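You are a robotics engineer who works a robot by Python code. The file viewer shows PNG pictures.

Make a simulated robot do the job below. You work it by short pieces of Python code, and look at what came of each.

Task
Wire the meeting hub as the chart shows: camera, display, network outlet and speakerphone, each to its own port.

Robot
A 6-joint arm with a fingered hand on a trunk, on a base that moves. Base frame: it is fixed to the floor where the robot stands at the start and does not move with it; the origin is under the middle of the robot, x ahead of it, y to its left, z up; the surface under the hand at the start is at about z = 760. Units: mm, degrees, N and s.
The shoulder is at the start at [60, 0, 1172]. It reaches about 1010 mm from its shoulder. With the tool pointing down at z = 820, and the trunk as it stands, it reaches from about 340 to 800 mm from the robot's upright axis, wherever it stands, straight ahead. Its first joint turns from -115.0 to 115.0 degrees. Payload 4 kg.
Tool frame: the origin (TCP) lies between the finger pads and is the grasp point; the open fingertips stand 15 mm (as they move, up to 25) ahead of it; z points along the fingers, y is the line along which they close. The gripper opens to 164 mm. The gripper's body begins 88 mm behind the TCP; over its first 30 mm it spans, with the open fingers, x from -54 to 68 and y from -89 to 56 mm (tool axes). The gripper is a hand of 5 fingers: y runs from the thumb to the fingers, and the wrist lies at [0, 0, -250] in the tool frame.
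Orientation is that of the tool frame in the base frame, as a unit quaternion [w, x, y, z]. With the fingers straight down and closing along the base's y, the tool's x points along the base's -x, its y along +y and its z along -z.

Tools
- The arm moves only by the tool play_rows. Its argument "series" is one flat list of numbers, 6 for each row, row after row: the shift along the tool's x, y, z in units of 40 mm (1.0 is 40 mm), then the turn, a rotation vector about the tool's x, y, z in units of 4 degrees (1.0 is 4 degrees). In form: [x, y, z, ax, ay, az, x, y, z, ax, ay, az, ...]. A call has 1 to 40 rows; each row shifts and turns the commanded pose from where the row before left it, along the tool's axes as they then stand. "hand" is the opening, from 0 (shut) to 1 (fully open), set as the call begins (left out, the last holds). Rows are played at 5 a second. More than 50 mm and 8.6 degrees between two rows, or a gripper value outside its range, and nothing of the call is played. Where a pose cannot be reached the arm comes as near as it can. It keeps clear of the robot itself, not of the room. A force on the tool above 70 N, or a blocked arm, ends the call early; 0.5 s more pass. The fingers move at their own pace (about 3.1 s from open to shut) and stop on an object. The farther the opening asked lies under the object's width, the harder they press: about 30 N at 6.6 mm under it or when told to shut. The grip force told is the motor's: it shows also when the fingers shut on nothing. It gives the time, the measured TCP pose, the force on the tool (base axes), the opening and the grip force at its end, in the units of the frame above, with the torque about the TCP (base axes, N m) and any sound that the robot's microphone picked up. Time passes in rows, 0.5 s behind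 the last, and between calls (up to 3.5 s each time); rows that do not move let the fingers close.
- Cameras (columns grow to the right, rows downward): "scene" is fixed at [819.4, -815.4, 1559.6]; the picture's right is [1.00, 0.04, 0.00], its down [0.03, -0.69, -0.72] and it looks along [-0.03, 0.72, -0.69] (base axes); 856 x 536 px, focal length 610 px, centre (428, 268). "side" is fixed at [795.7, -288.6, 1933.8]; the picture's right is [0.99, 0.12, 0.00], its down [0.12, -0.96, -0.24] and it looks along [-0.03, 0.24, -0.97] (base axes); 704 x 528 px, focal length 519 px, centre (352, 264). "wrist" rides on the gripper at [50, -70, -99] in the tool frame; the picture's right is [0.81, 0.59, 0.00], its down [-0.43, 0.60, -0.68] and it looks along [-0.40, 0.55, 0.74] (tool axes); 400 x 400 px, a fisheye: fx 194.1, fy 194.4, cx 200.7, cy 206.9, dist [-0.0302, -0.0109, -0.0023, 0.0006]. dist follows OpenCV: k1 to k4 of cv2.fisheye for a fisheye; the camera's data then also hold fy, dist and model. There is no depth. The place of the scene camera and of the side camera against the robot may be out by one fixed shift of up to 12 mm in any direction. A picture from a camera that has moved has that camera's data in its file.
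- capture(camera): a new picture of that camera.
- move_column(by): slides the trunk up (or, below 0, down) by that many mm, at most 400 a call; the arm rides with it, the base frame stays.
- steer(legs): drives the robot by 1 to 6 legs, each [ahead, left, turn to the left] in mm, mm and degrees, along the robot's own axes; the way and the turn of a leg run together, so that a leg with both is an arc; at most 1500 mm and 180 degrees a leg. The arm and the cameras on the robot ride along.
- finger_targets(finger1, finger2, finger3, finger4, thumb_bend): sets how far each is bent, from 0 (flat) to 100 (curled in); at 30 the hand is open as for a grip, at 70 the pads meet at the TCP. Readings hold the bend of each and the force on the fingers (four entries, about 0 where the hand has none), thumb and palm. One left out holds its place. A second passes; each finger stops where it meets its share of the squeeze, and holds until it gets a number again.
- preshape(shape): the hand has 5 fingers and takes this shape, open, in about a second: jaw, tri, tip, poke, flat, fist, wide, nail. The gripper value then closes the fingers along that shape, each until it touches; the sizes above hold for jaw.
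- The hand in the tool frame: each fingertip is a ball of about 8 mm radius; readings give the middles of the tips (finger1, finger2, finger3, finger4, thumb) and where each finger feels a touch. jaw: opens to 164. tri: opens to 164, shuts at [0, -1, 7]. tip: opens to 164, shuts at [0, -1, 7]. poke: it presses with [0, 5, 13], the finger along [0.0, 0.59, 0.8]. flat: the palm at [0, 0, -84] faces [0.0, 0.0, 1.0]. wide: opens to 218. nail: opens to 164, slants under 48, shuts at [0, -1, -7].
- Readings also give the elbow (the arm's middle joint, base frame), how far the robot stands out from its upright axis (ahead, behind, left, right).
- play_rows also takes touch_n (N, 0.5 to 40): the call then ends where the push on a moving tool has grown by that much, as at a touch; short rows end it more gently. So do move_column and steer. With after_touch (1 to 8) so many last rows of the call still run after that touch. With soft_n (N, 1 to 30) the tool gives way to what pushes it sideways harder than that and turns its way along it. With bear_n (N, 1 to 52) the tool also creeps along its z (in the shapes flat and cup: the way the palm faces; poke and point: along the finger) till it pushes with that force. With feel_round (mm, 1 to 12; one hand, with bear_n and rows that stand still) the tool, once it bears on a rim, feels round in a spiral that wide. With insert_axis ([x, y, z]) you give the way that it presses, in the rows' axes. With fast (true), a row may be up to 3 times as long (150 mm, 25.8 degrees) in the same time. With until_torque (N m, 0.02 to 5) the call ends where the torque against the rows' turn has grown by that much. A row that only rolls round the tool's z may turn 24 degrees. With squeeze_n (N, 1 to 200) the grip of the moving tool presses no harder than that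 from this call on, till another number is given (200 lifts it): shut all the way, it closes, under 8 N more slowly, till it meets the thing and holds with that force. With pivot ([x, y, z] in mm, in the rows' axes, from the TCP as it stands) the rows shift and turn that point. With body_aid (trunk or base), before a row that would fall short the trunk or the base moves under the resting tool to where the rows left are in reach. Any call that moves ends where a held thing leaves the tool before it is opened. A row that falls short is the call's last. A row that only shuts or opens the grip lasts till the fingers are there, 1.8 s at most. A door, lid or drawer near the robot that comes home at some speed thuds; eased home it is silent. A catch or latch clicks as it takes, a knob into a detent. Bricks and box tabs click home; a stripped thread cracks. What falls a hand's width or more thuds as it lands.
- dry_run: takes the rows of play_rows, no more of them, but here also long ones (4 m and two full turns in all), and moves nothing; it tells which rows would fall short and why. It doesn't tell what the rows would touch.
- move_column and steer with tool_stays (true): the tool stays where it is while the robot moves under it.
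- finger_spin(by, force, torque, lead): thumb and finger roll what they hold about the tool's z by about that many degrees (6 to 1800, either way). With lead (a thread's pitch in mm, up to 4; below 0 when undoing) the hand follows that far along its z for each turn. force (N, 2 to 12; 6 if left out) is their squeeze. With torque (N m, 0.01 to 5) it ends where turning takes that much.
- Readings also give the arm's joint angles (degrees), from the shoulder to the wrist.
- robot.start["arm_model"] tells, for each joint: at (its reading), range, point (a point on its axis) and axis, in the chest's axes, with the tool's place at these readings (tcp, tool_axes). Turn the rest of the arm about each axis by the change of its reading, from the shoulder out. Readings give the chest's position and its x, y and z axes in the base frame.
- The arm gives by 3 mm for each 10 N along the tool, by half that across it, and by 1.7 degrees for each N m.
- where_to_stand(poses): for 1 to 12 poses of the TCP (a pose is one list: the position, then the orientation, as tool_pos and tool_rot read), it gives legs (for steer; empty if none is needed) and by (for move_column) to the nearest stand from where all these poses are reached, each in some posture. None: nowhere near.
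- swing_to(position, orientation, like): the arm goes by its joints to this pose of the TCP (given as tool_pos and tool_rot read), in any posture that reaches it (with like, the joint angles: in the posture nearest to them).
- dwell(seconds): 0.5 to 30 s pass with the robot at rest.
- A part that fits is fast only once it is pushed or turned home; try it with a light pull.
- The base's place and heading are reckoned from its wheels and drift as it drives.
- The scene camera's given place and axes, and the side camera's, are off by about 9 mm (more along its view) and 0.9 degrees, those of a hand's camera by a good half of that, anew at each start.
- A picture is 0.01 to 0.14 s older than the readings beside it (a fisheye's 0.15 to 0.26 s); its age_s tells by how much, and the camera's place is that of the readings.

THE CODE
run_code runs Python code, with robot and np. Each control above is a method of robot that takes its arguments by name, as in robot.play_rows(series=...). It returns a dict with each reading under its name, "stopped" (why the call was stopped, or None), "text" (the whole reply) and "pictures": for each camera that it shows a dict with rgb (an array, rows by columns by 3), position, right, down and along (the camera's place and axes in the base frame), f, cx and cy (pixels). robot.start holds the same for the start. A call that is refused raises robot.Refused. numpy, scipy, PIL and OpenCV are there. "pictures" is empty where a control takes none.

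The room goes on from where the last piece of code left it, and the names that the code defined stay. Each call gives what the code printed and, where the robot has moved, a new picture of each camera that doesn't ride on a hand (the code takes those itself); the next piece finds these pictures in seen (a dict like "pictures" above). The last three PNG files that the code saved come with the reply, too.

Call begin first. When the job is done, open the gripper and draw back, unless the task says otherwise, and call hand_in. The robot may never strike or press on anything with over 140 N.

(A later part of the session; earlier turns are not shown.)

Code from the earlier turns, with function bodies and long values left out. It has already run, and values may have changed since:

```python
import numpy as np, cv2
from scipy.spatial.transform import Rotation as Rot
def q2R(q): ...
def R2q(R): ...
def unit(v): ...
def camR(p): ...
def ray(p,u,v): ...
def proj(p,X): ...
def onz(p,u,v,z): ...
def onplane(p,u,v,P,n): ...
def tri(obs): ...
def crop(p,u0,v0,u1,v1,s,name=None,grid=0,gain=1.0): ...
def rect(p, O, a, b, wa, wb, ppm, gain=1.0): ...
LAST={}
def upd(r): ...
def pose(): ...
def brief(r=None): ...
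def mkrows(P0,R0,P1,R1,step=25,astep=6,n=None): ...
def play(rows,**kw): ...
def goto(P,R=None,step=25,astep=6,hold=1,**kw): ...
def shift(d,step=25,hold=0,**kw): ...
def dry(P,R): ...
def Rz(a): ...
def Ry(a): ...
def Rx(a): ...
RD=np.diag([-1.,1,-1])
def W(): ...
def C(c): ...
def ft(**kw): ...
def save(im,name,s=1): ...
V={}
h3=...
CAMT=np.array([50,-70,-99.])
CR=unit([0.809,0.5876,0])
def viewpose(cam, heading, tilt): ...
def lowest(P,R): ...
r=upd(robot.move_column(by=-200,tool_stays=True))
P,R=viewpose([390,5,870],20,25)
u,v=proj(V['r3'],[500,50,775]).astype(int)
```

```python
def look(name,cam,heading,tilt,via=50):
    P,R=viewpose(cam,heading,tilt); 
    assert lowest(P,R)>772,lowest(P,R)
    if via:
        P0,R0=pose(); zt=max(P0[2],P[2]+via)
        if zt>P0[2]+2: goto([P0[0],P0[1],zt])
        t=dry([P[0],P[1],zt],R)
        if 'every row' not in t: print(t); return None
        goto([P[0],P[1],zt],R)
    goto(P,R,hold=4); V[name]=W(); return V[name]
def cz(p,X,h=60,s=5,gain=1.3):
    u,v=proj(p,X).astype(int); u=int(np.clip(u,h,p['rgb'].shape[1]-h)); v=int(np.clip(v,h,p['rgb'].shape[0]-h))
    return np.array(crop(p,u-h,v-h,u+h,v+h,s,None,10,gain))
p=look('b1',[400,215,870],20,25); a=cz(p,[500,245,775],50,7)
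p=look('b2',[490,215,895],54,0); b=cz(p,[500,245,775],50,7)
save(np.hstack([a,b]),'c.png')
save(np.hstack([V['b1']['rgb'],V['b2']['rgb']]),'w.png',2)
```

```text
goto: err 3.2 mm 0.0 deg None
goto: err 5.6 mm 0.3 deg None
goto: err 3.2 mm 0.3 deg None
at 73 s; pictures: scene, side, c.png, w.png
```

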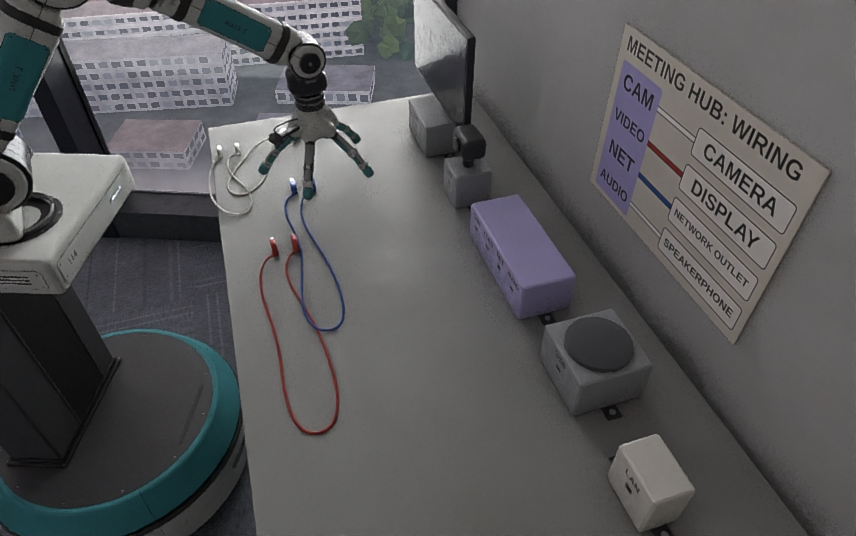

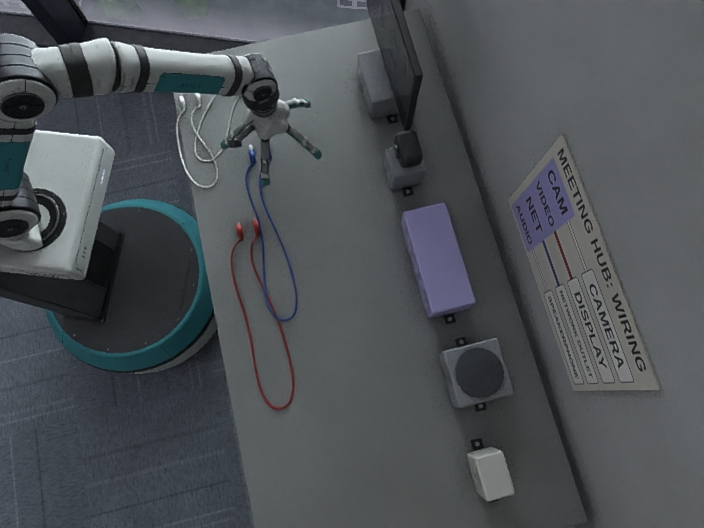

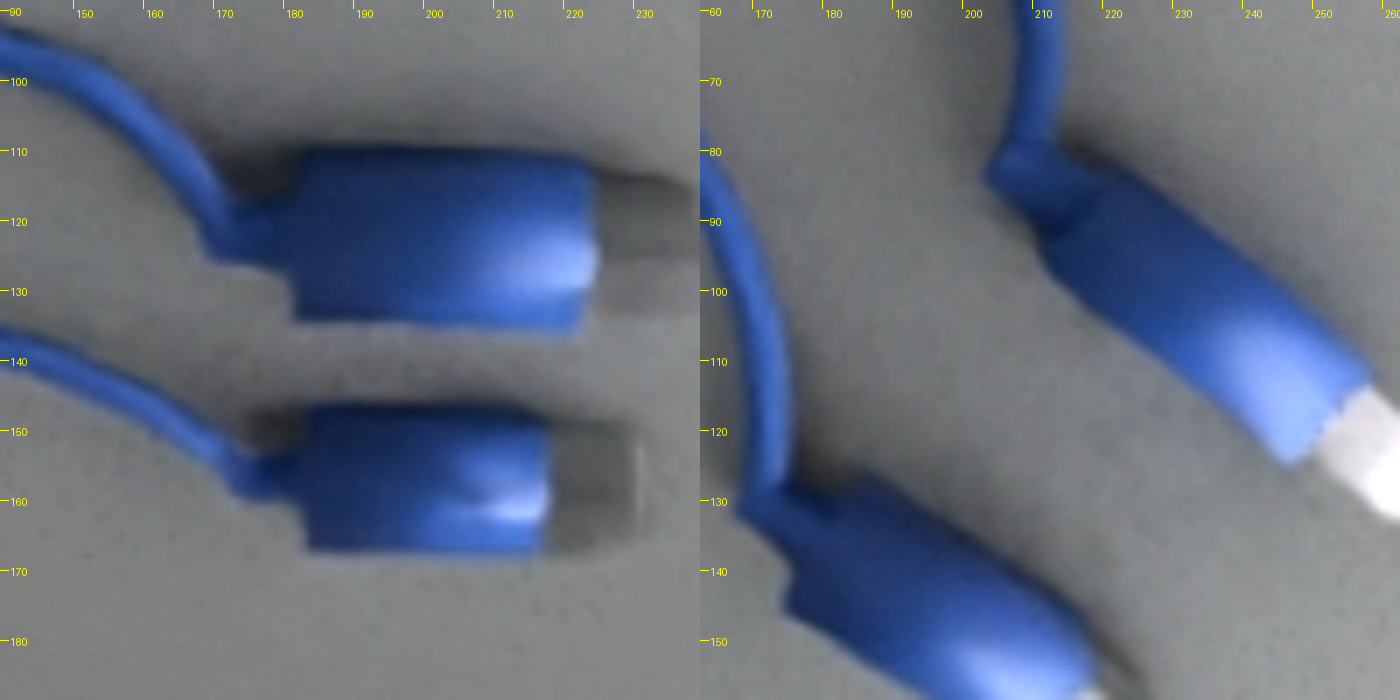

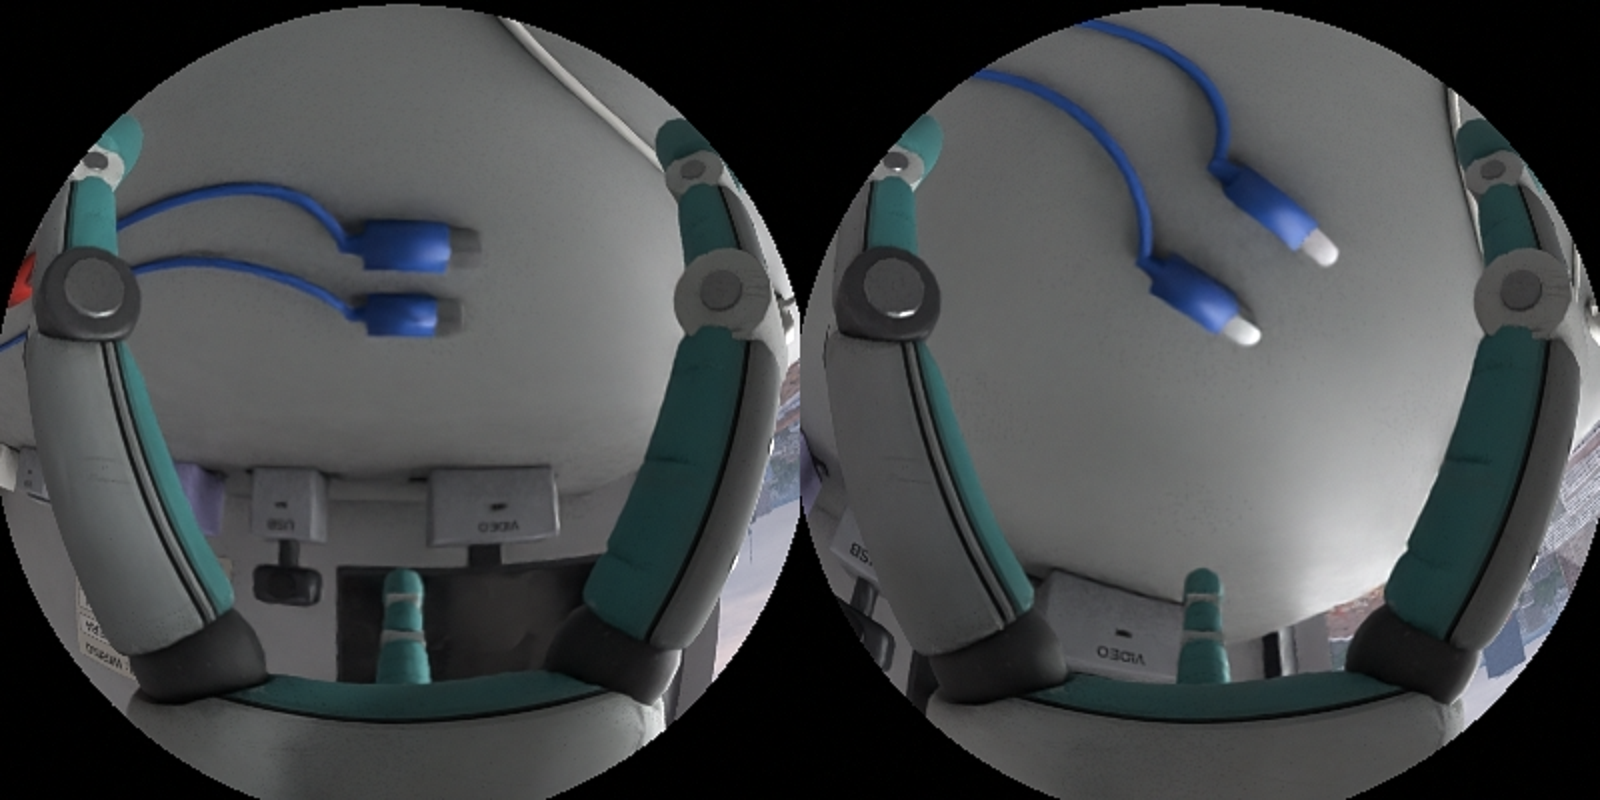

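```python
p=look('w1',[370,350,870],45,20); a=cz(p,[440,440,775],60,6,1.1)
p=look('w2',[420,410,895],70,0); b=cz(p,[440,440,775],60,6,1.1)
save(np.hstack([a,b]),'c.png')
save(np.hstack([V['w1']['rgb'],V['w2']['rgb']]),'w.png',2)
print(LAST['joint angles'])
```

```text
goto: err 3.2 mm 0.1 deg None
goto: err 3.0 mm 0.6 deg None
goto: err 4.2 mm 0.4 deg None
[-51.3, 40.1, 0.0, 80.4, 0.6, 59.4, -55.3]
at 81 s; pictures: scene, side, c.png, w.png
```

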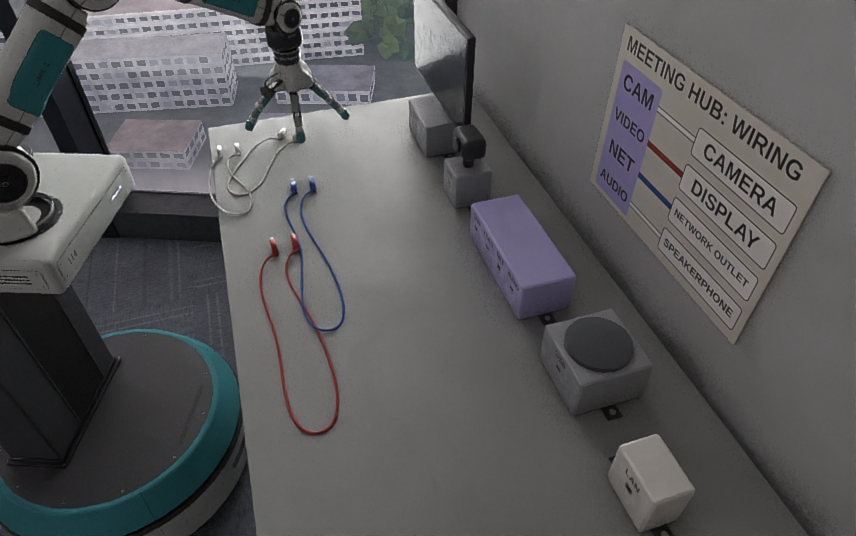

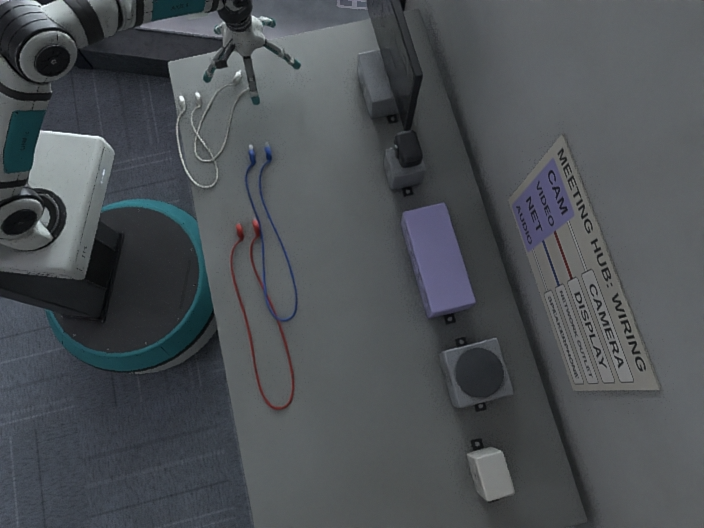

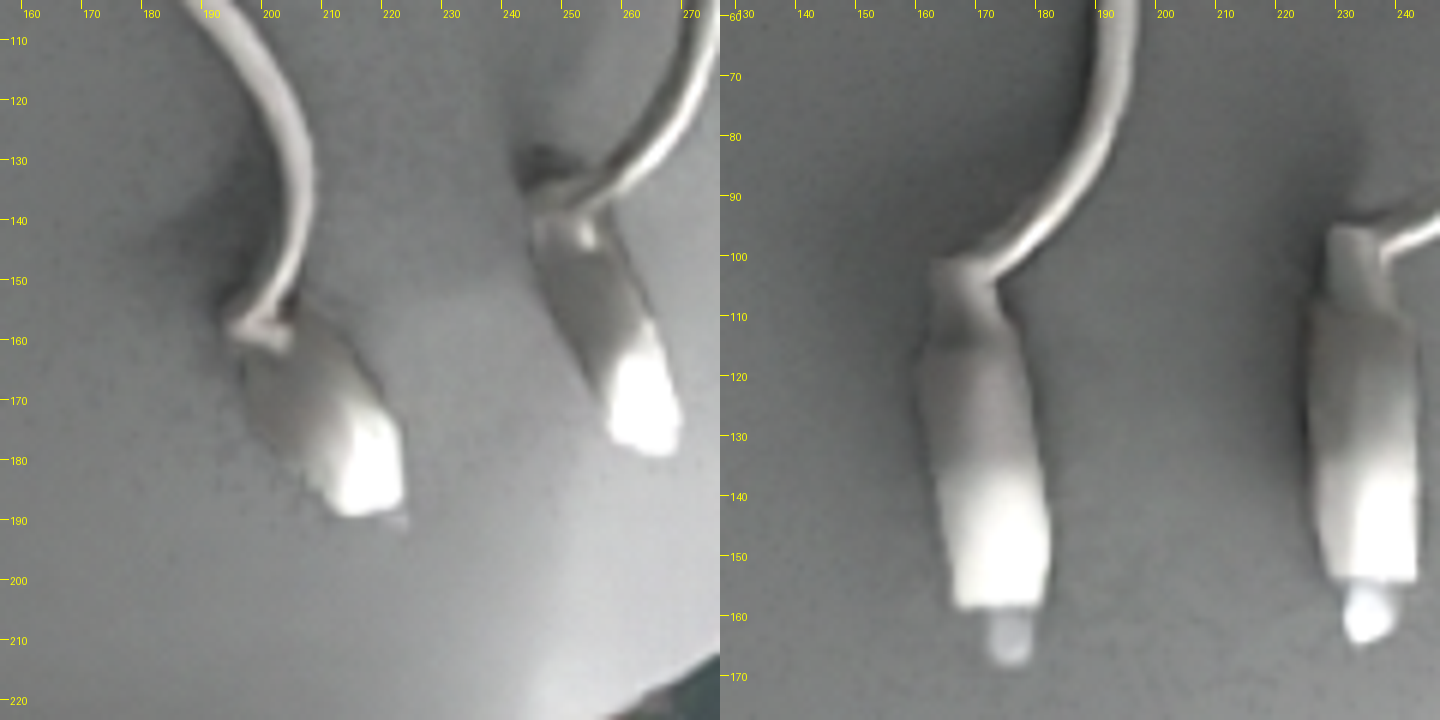

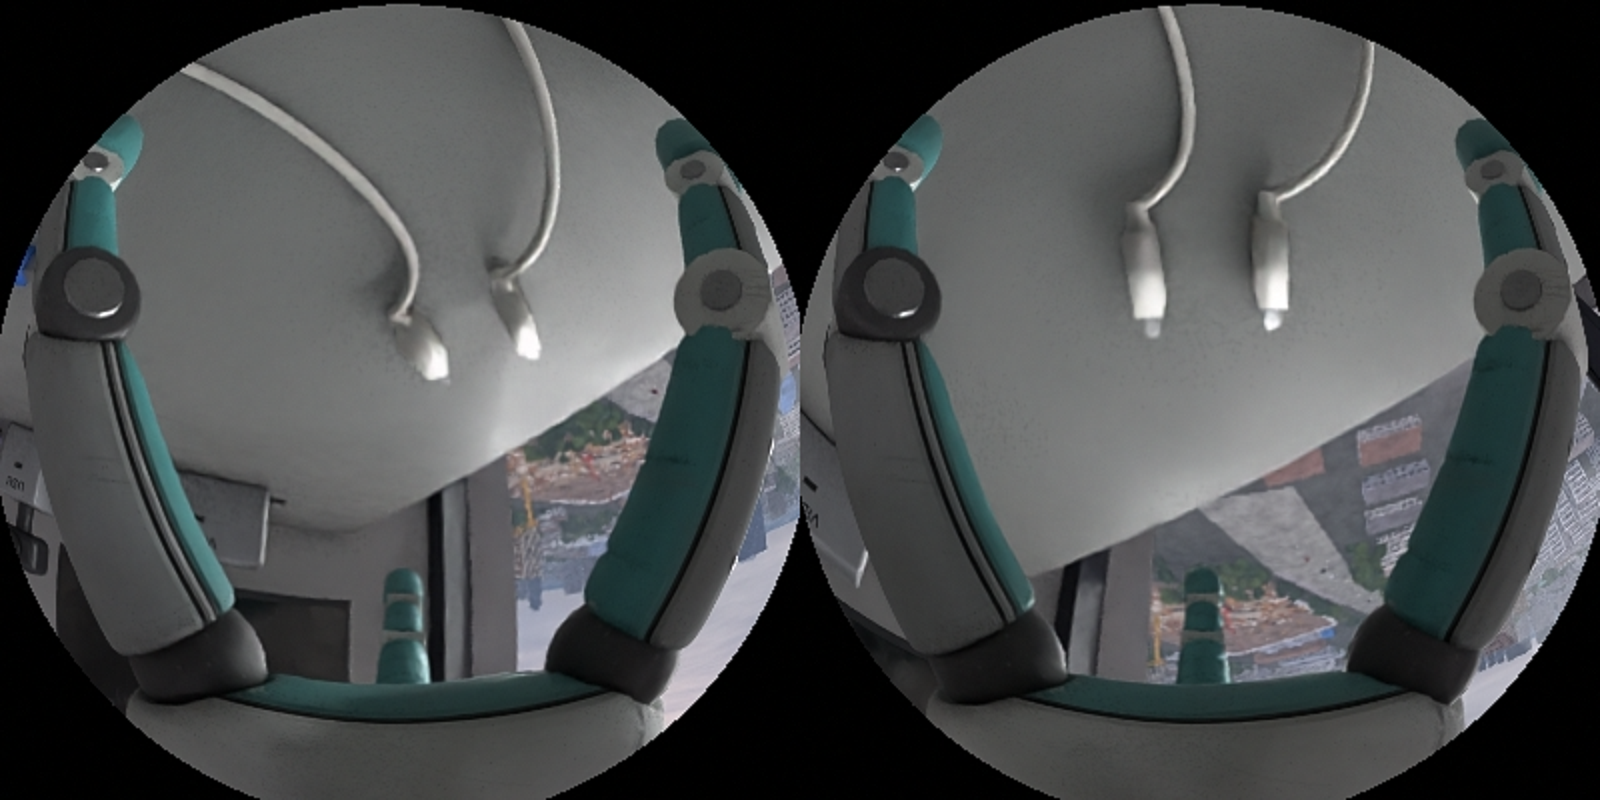

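```python
A0=20.0
def T(n,t,z): return Rz(A0)@np.array([n,t,z],float)
def Ti(X): return Rz(A0).T@np.array(X,float)
goto(pose()[0]+[0,0,120])
goto([560,150,950],RD)
p=look('h0',T(640,-280,880),20,33); print(LAST['joint angles'])
save(p['rgb'],'w.png',2.5)
```

```text
goto: err 3.5 mm 0.0 deg None
[4.3, 40.2, 0.0, 79.0, 25.3, 32.7, -78.5]
at 91 s; pictures: scene, side, w.png
```

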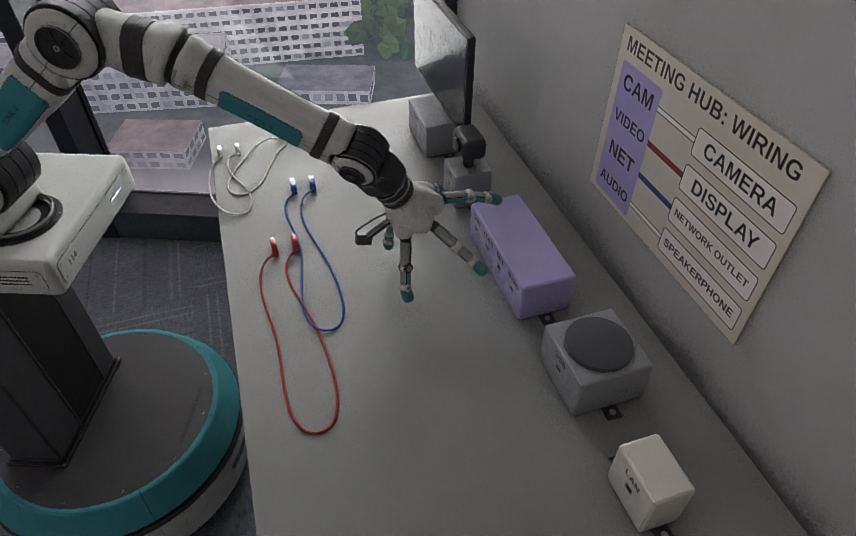

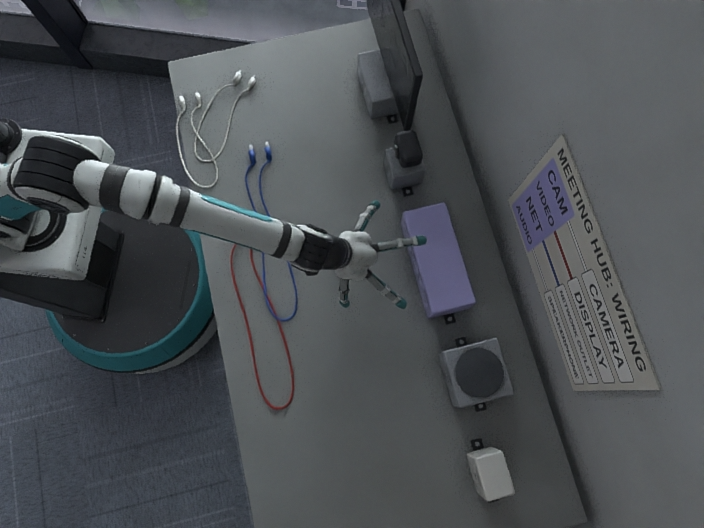

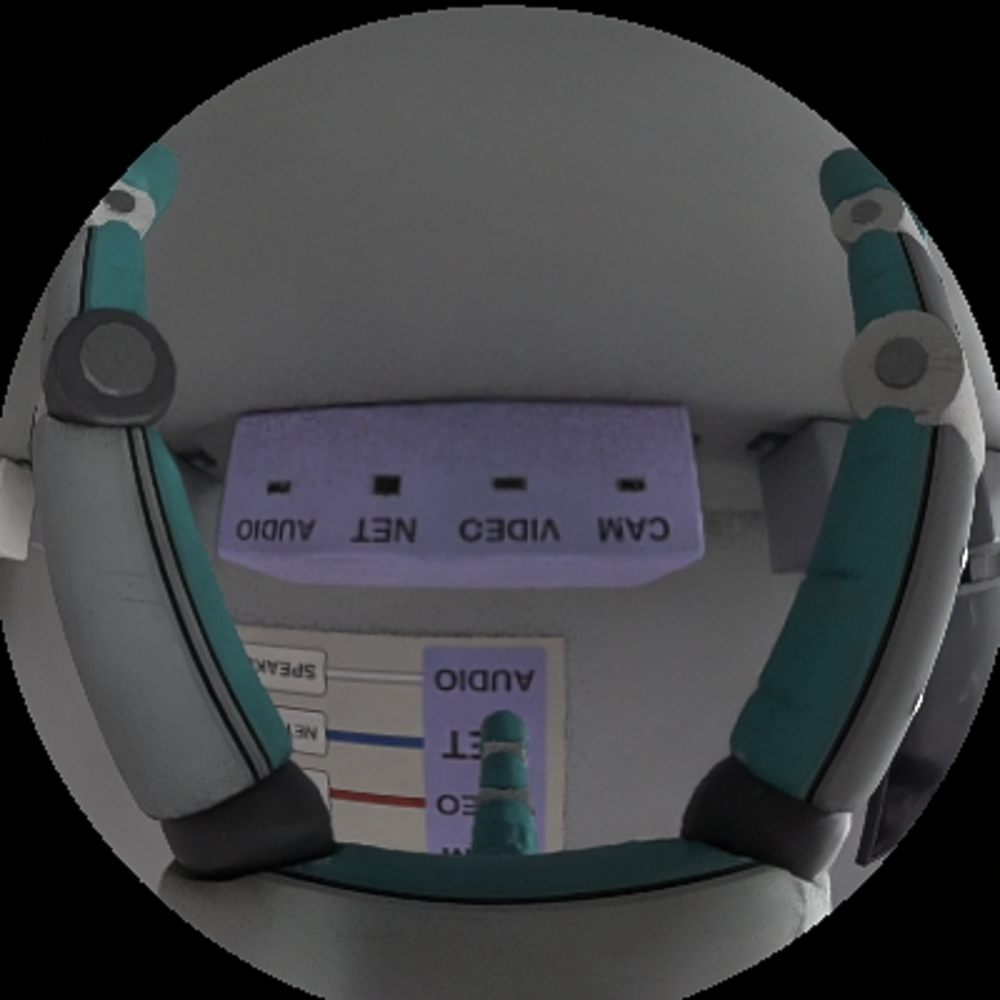

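```python
look('h1',T(700,-330,875),20,33,0)
look('h2',T(700,-230,875),20,33,0)
p=V['h2']
NV=Rz(A0)[:,0];TV=Rz(A0)[:,1]
for k in ('h0','h1','h2'): print(k,proj(V[k],T(850,-210,802)))
save(np.hstack([V['h1']['rgb'],V['h2']['rgb']]),'w.png',2)
save(np.vstack([rect(V[k],T(850,-300,802),-TV,[0,0,-1],280,100,4.5,1.6) for k in ('h0','h1','h2')]),'c.png')
```

```text
goto: err 3.8 mm 0.5 deg None
h0 [257.83 186.92]
h1 [316.5 174.2]
h2 [224.03 165.79]
at 95 s; pictures: scene, side, w.png, c.png
```

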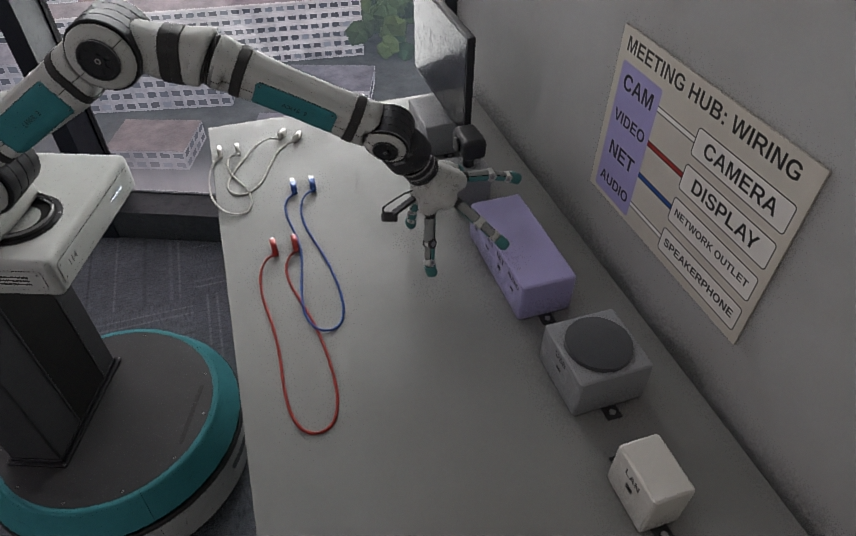

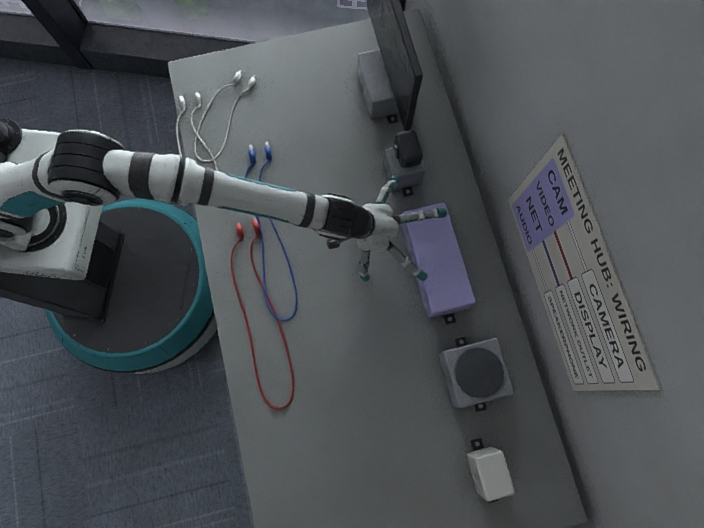

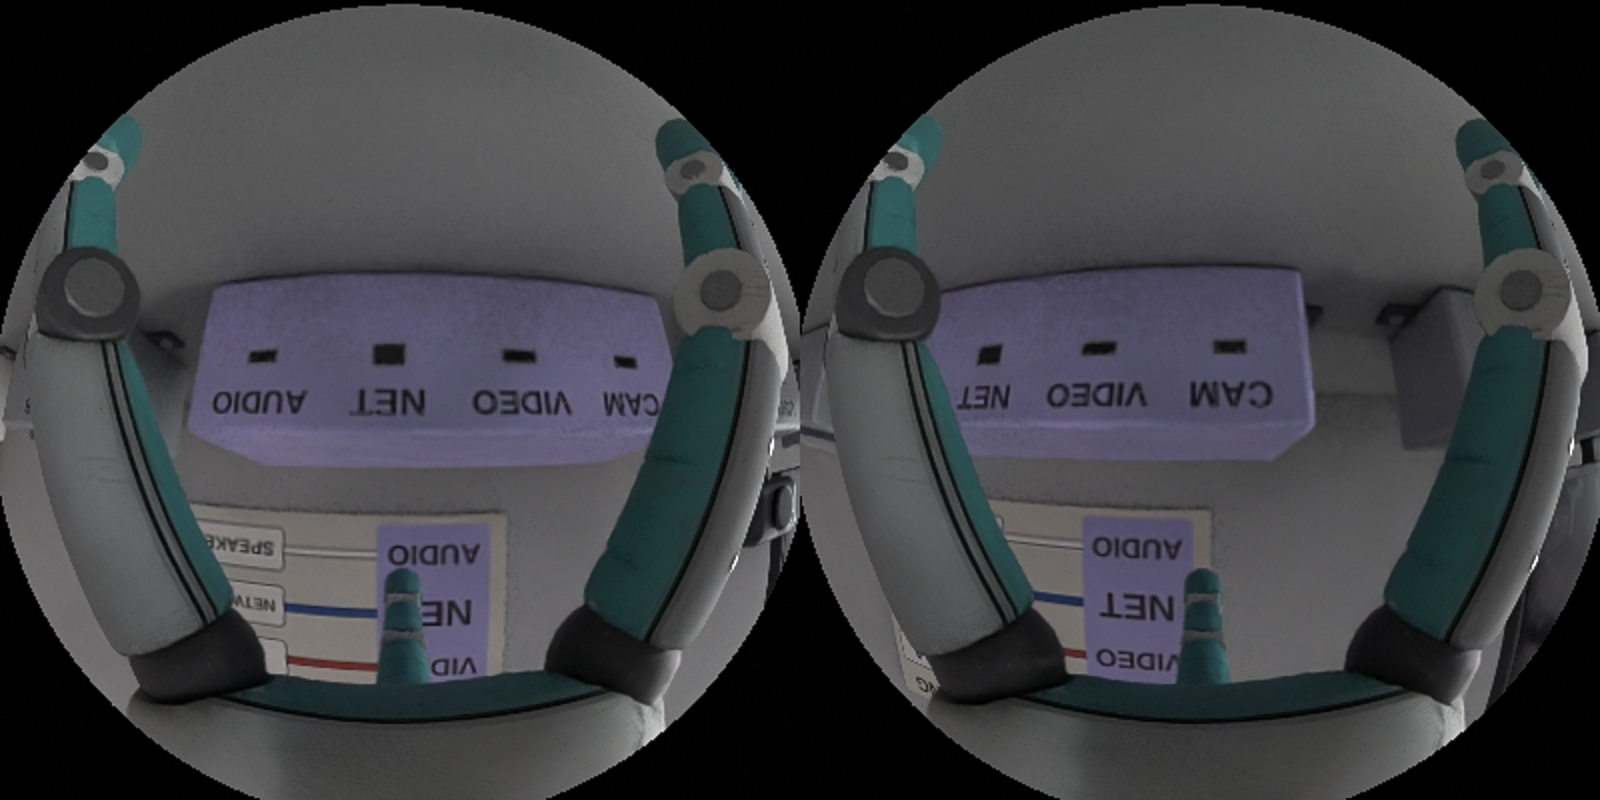

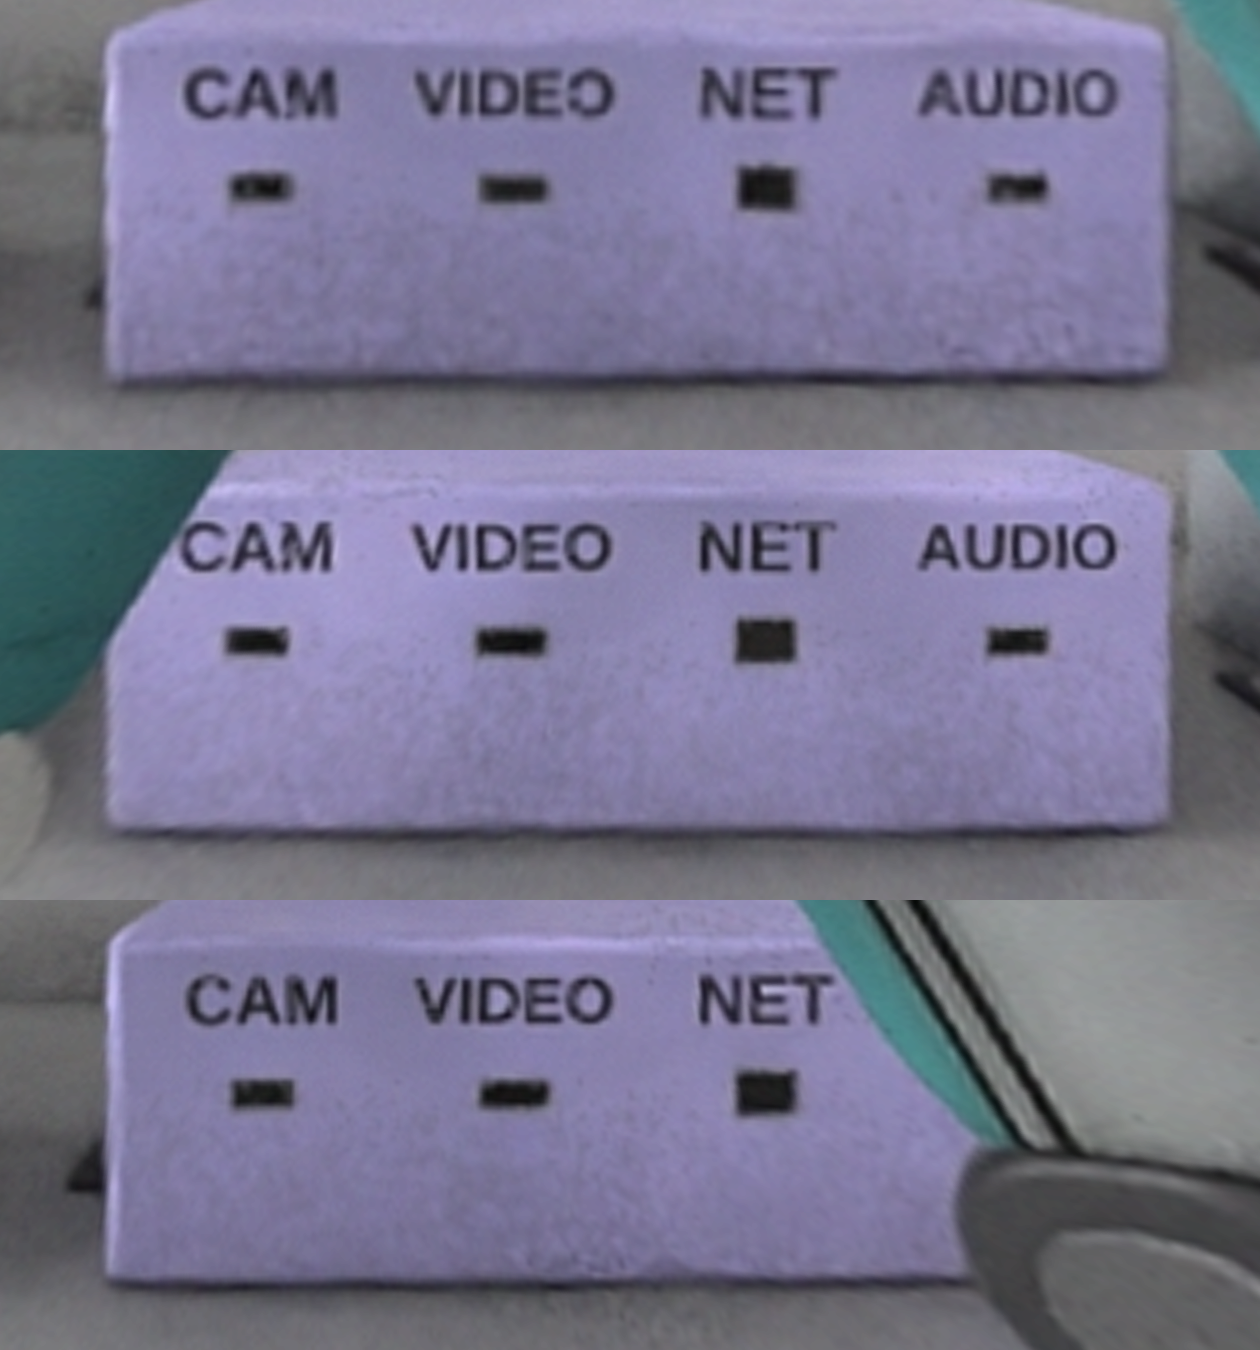

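```python
goto(T(720,-230,900))
goto(T(700,-200,860),Rz(20)@RD)
r=ft(finger1=45,finger2=45,finger3=45,finger4=45,thumb_bend=45);r=ft(finger1=45,finger2=45,finger3=45,finger4=45,thumb_bend=45)
goto(T(700,-200,797),hold=2); brief()
r=shift([0,0,-30],step=1.5,touch_n=3); brief(); print(r['text'])
r=upd(robot.dwell(seconds=1)); brief(); 
P,R=pose(); print([(P+R@np.array(t)) for t in r['fingertips']])
shift([0,0,40])
```

```text
goto: err 3.4 mm 0.2 deg None
goto: err 3.4 mm 0.1 deg None
t 102.3 pos [723.9, 53.5, 798.5] F [0.16, 0.26, -0.49] T [0.01, 0.02, -0.02] w 54.2 gf 0.1 ff [0.0, 0.0, 0.0, 0.1, 0.1, 0.0] stop None []
t 106.1 pos [725.1, 53.2, 776.4] F [-0.4, -0.1, 0.2] T [-0.03, -0.01, 0.0] w 54.2 gf 0.2 ff [0.2, 0.0, 0.1, 0.1, 0.0, 0.0] stop stopped in row 16: the force on the tool changed by as much as was asked; the commanded pose now lies on the row's line, as far along as the tool got []
time_s: 106.1
tool_pos: [725.1, 53.2, 776.4]
tool_rot: [-0.001, -0.172, 0.985, -0.001]
ft_force: [-0.4, -0.1, 0.2]
wrist_torque: [-0.03, -0.01, 0.0]
grip_width: 54.2
gripper_force: 0.2
shape: fingers
bend: [45.0, 45.0, 46.0, 45.0, 45.0]
finger forces: [0.2, 0.0, 0.1, 0.1, 0.0, 0.0]
fingertips: [[55.8, -18.3, 7.0], [34.5, 46.4, 5.4], [-33.8, 47.6, 6.0], [-55.9, -18.0, 6.4], [0.2, -59.0, 6.1]]
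joint angles: [-4.5, 47.8, 0.0, 69.6, -0.1, 62.3, -105.3]
elbow: [344.6, 19.2, 1180.0]
joints allow a turn about the tool's z of: [270.0, -60.0]
trunk travel left (down, up): [-500.0, 490.0]
robot x, y, heading: [-0.8, 3.1, 0.2]
stands out: [812.0, 308.0, 308.0, 308.0]
chest position: [1.2, 1.0, 970.9]
chest axes: [[1.0, 0.0, -0.0022], [0.0, 1.0, -0.001], [0.0022, 0.001, 1.0]]
stopped in row 16: the force on the tool changed by as much as was asked; the commanded pose now lies on the row's line, as far along as the tool got
t 107.1 pos [725.2, 53.3, 776.5] F [0.01, -0.33, 0.06] T [-0.01, 0.0, -0.01] w 54.2 gf 0.4 ff [0.0, 0.5, 0.0, 0.1, 0.1, 0.1] stop None []
[array([678.89,  17.16, 769.66]), array([675.99,  86.58, 769.7 ]), array([741.72, 110.37, 770.34]), array([785.3 ,  55.49, 769.1 ]), array([745.  ,  -2.29, 770.5 ])]
at 108 s; pictures: scene, side
```

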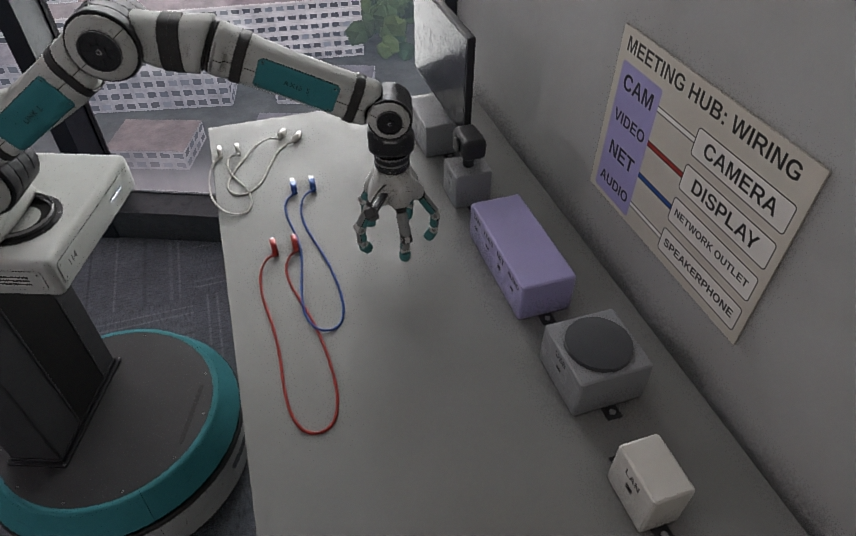

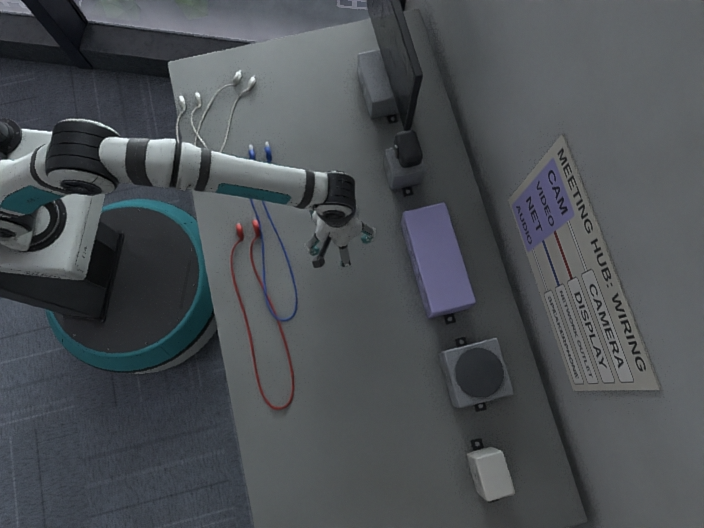

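```python
goto(T(680,-250,880))
for i in range(2): ft(finger1=0,finger2=0,finger3=0,finger4=0,thumb_bend=0)
def safe(P,R):
    # fingertips and palm against table and device row
    pts=[np.array(t) for t in LAST['fingertips']]; pts+= [ (np.array(t)*[1,1,0]*0.7+[0,0,-45]) for t in LAST['fingertips']]+[CAMT]
    for t in pts:
        X=Ti(P+R@t)
        if X[2]<778: return False
        if X[0]>830 and X[2]<858: return False
        if X[0]>850 and X[1]>-140: return False
    return True
cal=[]
views=[((660,-300,900),20,15,0),((660,-200,900),-15,20,0),((660,-400,900),55,20,0),((620,-300,960),20,0,0),((680,-300,980),20,-10,0),
((680,-300,900),20,28,20),((680,-300,900),20,28,-20),((600,-300,900),20,45,0),((700,-380,930),70,5,0),((690,-230,930),-25,5,0),((735,-250,866),20,35,0),((735,-330,866),20,35,0)]
for i,(c,h,tl,ro) in enumerate(views):
    P,R=viewpose(T(*c),h,tl)
    if ro:
        R=Rot.from_rotvec(np.radians(ro)*NV).as_matrix()@R; P=T(*c)-R@CAMT
    if not safe(P,R): print(i,'unsafe'); continue
    t=dry(P,R)
    if 'every row' not in t: print(i,t[:150]); continue
    P0,R0=pose()
    ok=all(safe(P0+(P-P0)*f,R0@Rot.from_rotvec(f*Rot.from_matrix(R0.T@R).as_rotvec()).as_matrix()) for f in np.linspace(0,1,9))
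    if not ok: 
        goto(P0-NV*30+[0,0,40]); goto(P-NV*30+[0,0,40],R)
    goto(P,R,hold=5); V['c%d'%i]=W(); cal.append('c%d'%i)
print(cal)
ims=[V[k]['rgb'] for k in cal]; ims+= [ims[0]*0]*(12-len(ims))
save(np.vstack([np.hstack(ims[i:i+4]) for i in (0,4,8)]),'w.png')
```

```text
goto: err 3.5 mm 0.2 deg None
goto: err 3.7 mm 0.0 deg None
goto: err 3.6 mm 0.3 deg None
4 unsafe
goto: err 4.4 mm 0.2 deg None
goto: err 3.4 mm 0.3 deg None
8 unsafe
9 unsafe
10 unsafe
['c0', 'c1', 'c2', 'c3', 'c5', 'c6', 'c7', 'c11']
at 138 s; pictures: scene, side, w.png
```

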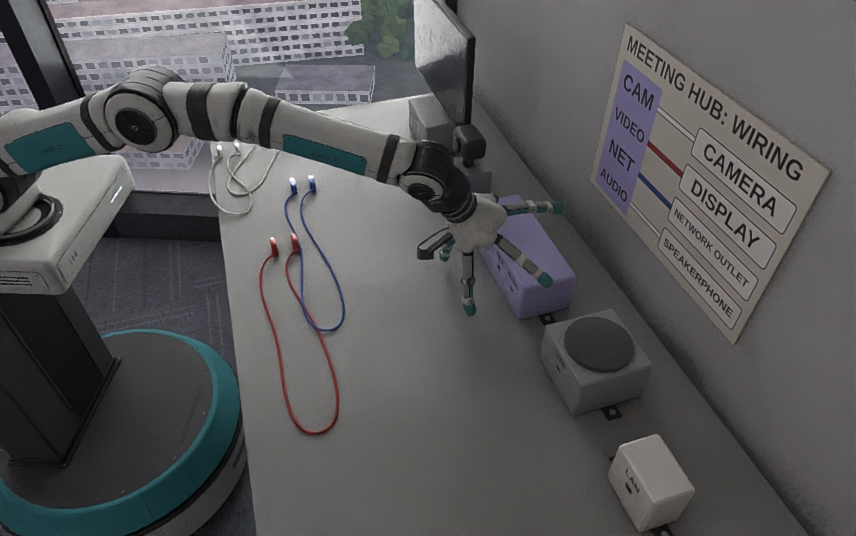

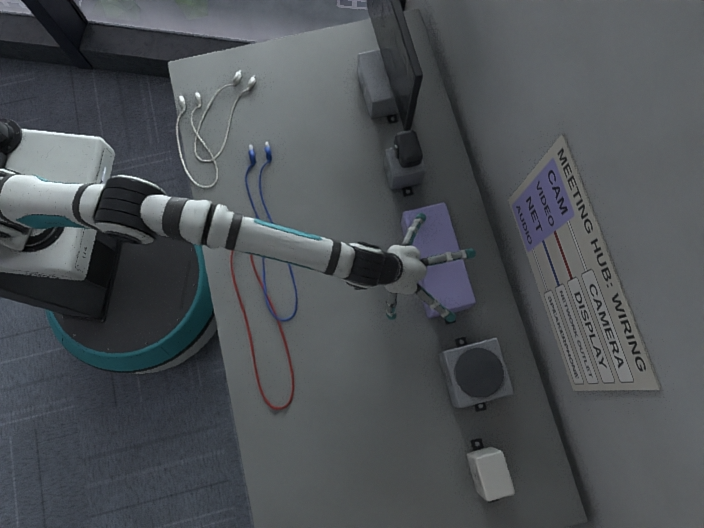

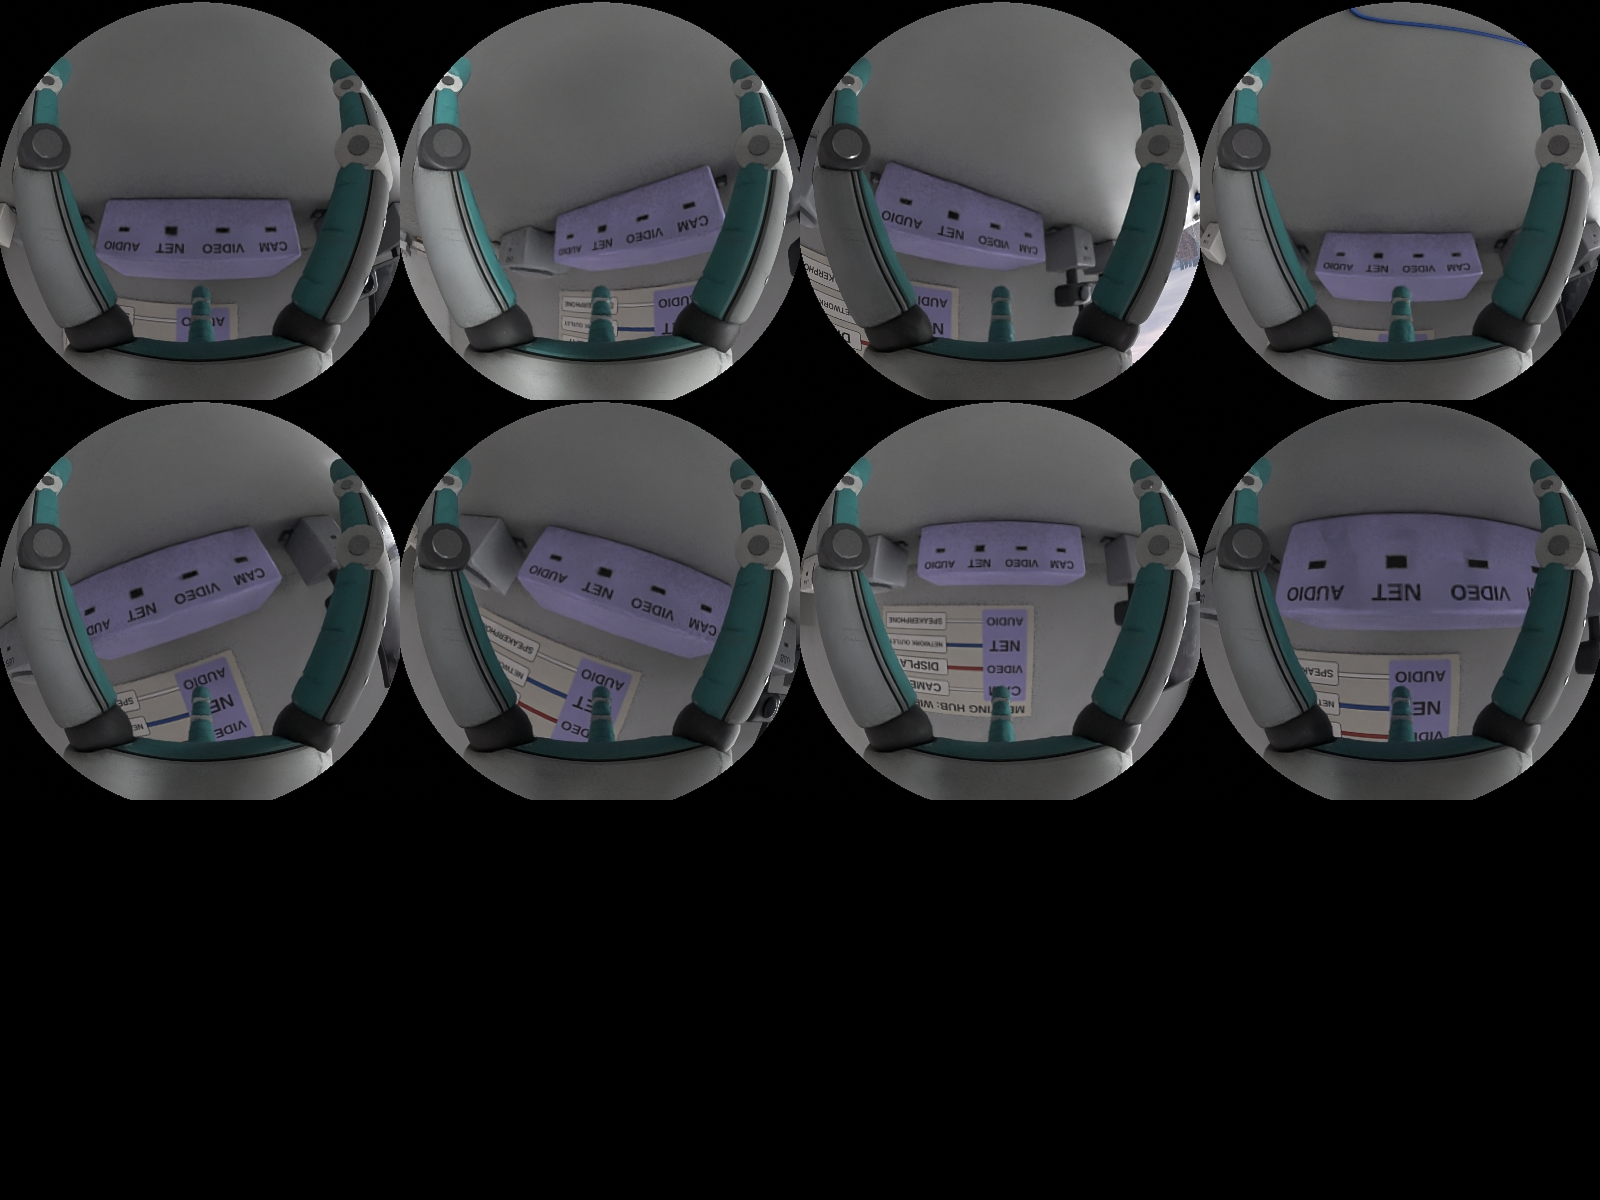

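```python
for i,(dt,dz) in enumerate([(20,0),(20,-2),(20,1),(-25,1),(-35,-1),(-30,0)]):
    shift(TV*dt+[0,0,dz],hold=4); V['s%d'%i]=W()
shift(-NV*80+[0,0,40])
from scipy.optimize import least_squares
from scipy import ndimage as ndi
def blob(p,X,a,n,wa=30,wb=18,ppm=5):
    im=rect(p,X,a,[0,0,-1],wa,wb,ppm).astype(float)
    g=im.mean(2); bg=np.median(g); lo=np.percentile(g,3)
    if lo>0.62*bg: return None
    m=g<(bg+lo)/2; lab,k=ndi.label(m); best=None
    for j in range(1,k+1):
        ys,xs=np.nonzero(lab==j)
        if len(ys)<35*ppm*ppm or ys.min()==0 or xs.min()==0 or ys.max()==g.shape[0]-1 or xs.max()==g.shape[1]-1: continue
        mm=ndi.binary_dilation(lab==j,iterations=int(1.2*ppm)); w=np.clip((bg*0.85-g)/(bg*0.85-lo*1.5),0,1)*mm
        yy,xx=np.mgrid[:g.shape[0],:g.shape[1]]
        cx=(w*xx).sum()/w.sum(); cy=(w*yy).sum()/w.sum()
        best=np.array(X)+((cx+.5)/ppm-wa/2)*np.array(a)+((cy+.5)/ppm-wb/2)*np.array([0,0,-1.])
    return best
ports0=[T(850,-218-56*i,809.5) for i in range(4)]
obs=[]
for k in ['h0','h1','h2']+cal+['s%d'%i for i in range(6)]:
    for i,X in enumerate(ports0):
        u,v=proj(V[k],X)
        if not(85<u<325): continue
        b=blob(V[k],X,-TV,NV,34,22)
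        if b is not None: obs.append((k,i,proj(V[k],b)))
print(len(obs))
def adj(p,x):
    q=dict(p); Rc=camR(p); q['position']=p['position']+Rc@x[:3]; Rn=Rc@Rot.from_rotvec(np.radians(x[3:6])).as_matrix()
    q['right'],q['down'],q['along']=Rn.T; return q
def res(x):
    a=np.radians(x[9]); tv=np.array([-np.sin(a),np.cos(a),0]); out=[]
    for k,i,uv in obs: out+=list(proj(adj(V[k],x),x[6:9]-tv*x[10]*(i-1.5))-uv)
    return np.array(out+list(x[:3]/20)+list(x[3:6]/2))
x0=np.r_[np.zeros(6),T(850,-302,803),20,56]
sol=least_squares(res,x0,loss='soft_l1',f_scale=0.5); x=sol.x; print(x,Ti(x[6:9])); rr=res(x)[:-6].reshape(-1,2); print(rr.std(0))
print(np.sqrt(np.diag(np.linalg.inv(sol.jac.T@sol.jac)))*rr.std())
for k in dict.fromkeys(o[0] for o in obs): print(k,[ (o[1],tuple(np.round(e,1))) for o,e in zip(obs,rr) if o[0]==k].__repr__().replace('np.float64',''))
```

```text
61
[ -1.13  -1.29   4.45  -0.     0.07   0.05 905.23   6.93 806.9   20.06  55.78] [ 853.01 -303.09  806.9 ]
[0.59 0.46]
[0.67 0.76 0.44 0.11 0.11 0.1  0.41 0.55 0.74 0.21 0.16]
h0 [(0, ((-0.3), (-1.2))), (1, ((-0.2), (-0.8))), (2, ((0.0), (-0.9))), (3, ((-0.1), (-0.9)))]
h1 [(0, ((-0.7), (-0.6))), (1, ((-0.2), (-0.6))), (2, ((0.0), (-0.7))), (3, ((-0.2), (-0.5)))]
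h2 [(0, ((-0.1), (-0.1))), (1, ((-0.4), (0.1))), (2, ((-0.5), (-0.2)))]
c0 [(0, ((0.9), (-0.2))), (1, ((1.2), (0.1))), (2, ((1.3), (-0.4))), (3, ((1.3), (-0.2)))]
c1 [(0, ((-0.1), (0.2))), (1, ((-0.1), (0.6))), (2, ((-0.0), (0.2))), (3, ((-0.0), (0.2)))]
c2 [(0, ((0.3), (-0.4))), (1, ((0.0), (-0.0))), (2, ((0.1), (-0.2))), (3, ((-0.1), (-0.0)))]
c3 [(0, ((0.7), (0.3))), (1, ((0.3), (0.6))), (2, ((0.3), (0.5))), (3, ((0.2), (0.4)))]
c5 [(0, ((-0.0), (-0.4))), (1, ((0.1), (-0.2))), (2, ((-0.2), (-0.1))), (3, ((-0.4), (0.1)))]
c6 [(0, ((-1.1), (0.1))), (1, ((-0.8), (0.3))), (2, ((0.1), (0.3))), (3, ((0.1), (0.3)))]
c7 [(0, ((-0.1), (0.1))), (1, ((0.1), (0.3))), (2, ((0.2), (0.2))), (3, ((0.3), (0.1)))]
c11 [(1, ((-0.5), (-0.1))), (2, ((-0.4), (-0.6))), (3, ((-1.0), (-0.2)))]
s0 [(0, ((-0.1), (-0.0))), (1, ((0.0), (0.1))), (2, ((0.3), (0.1))), (3, ((-0.5), (0.4)))]
s1 [(0, ((0.7), (0.2))), (1, ((1.7), (0.3))), (2, ((1.9), (-0.4)))]
s2 [(0, ((-0.3), (-0.4))), (1, ((-0.5), (-0.1))), (2, ((-0.3), (-0.4)))]
s3 [(0, ((0.2), (0.0))), (1, ((0.6), (0.0))), (2, ((0.6), (-0.5)))]
s4 [(1, ((0.1), (1.0))), (2, ((0.1), (1.0))), (3, ((-0.5), (1.0)))]
s5 [(1, ((-1.0), (0.5))), (2, ((-0.3), (0.4))), (3, ((0.5), (0.5)))]
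at 146 s; pictures: scene, side
```

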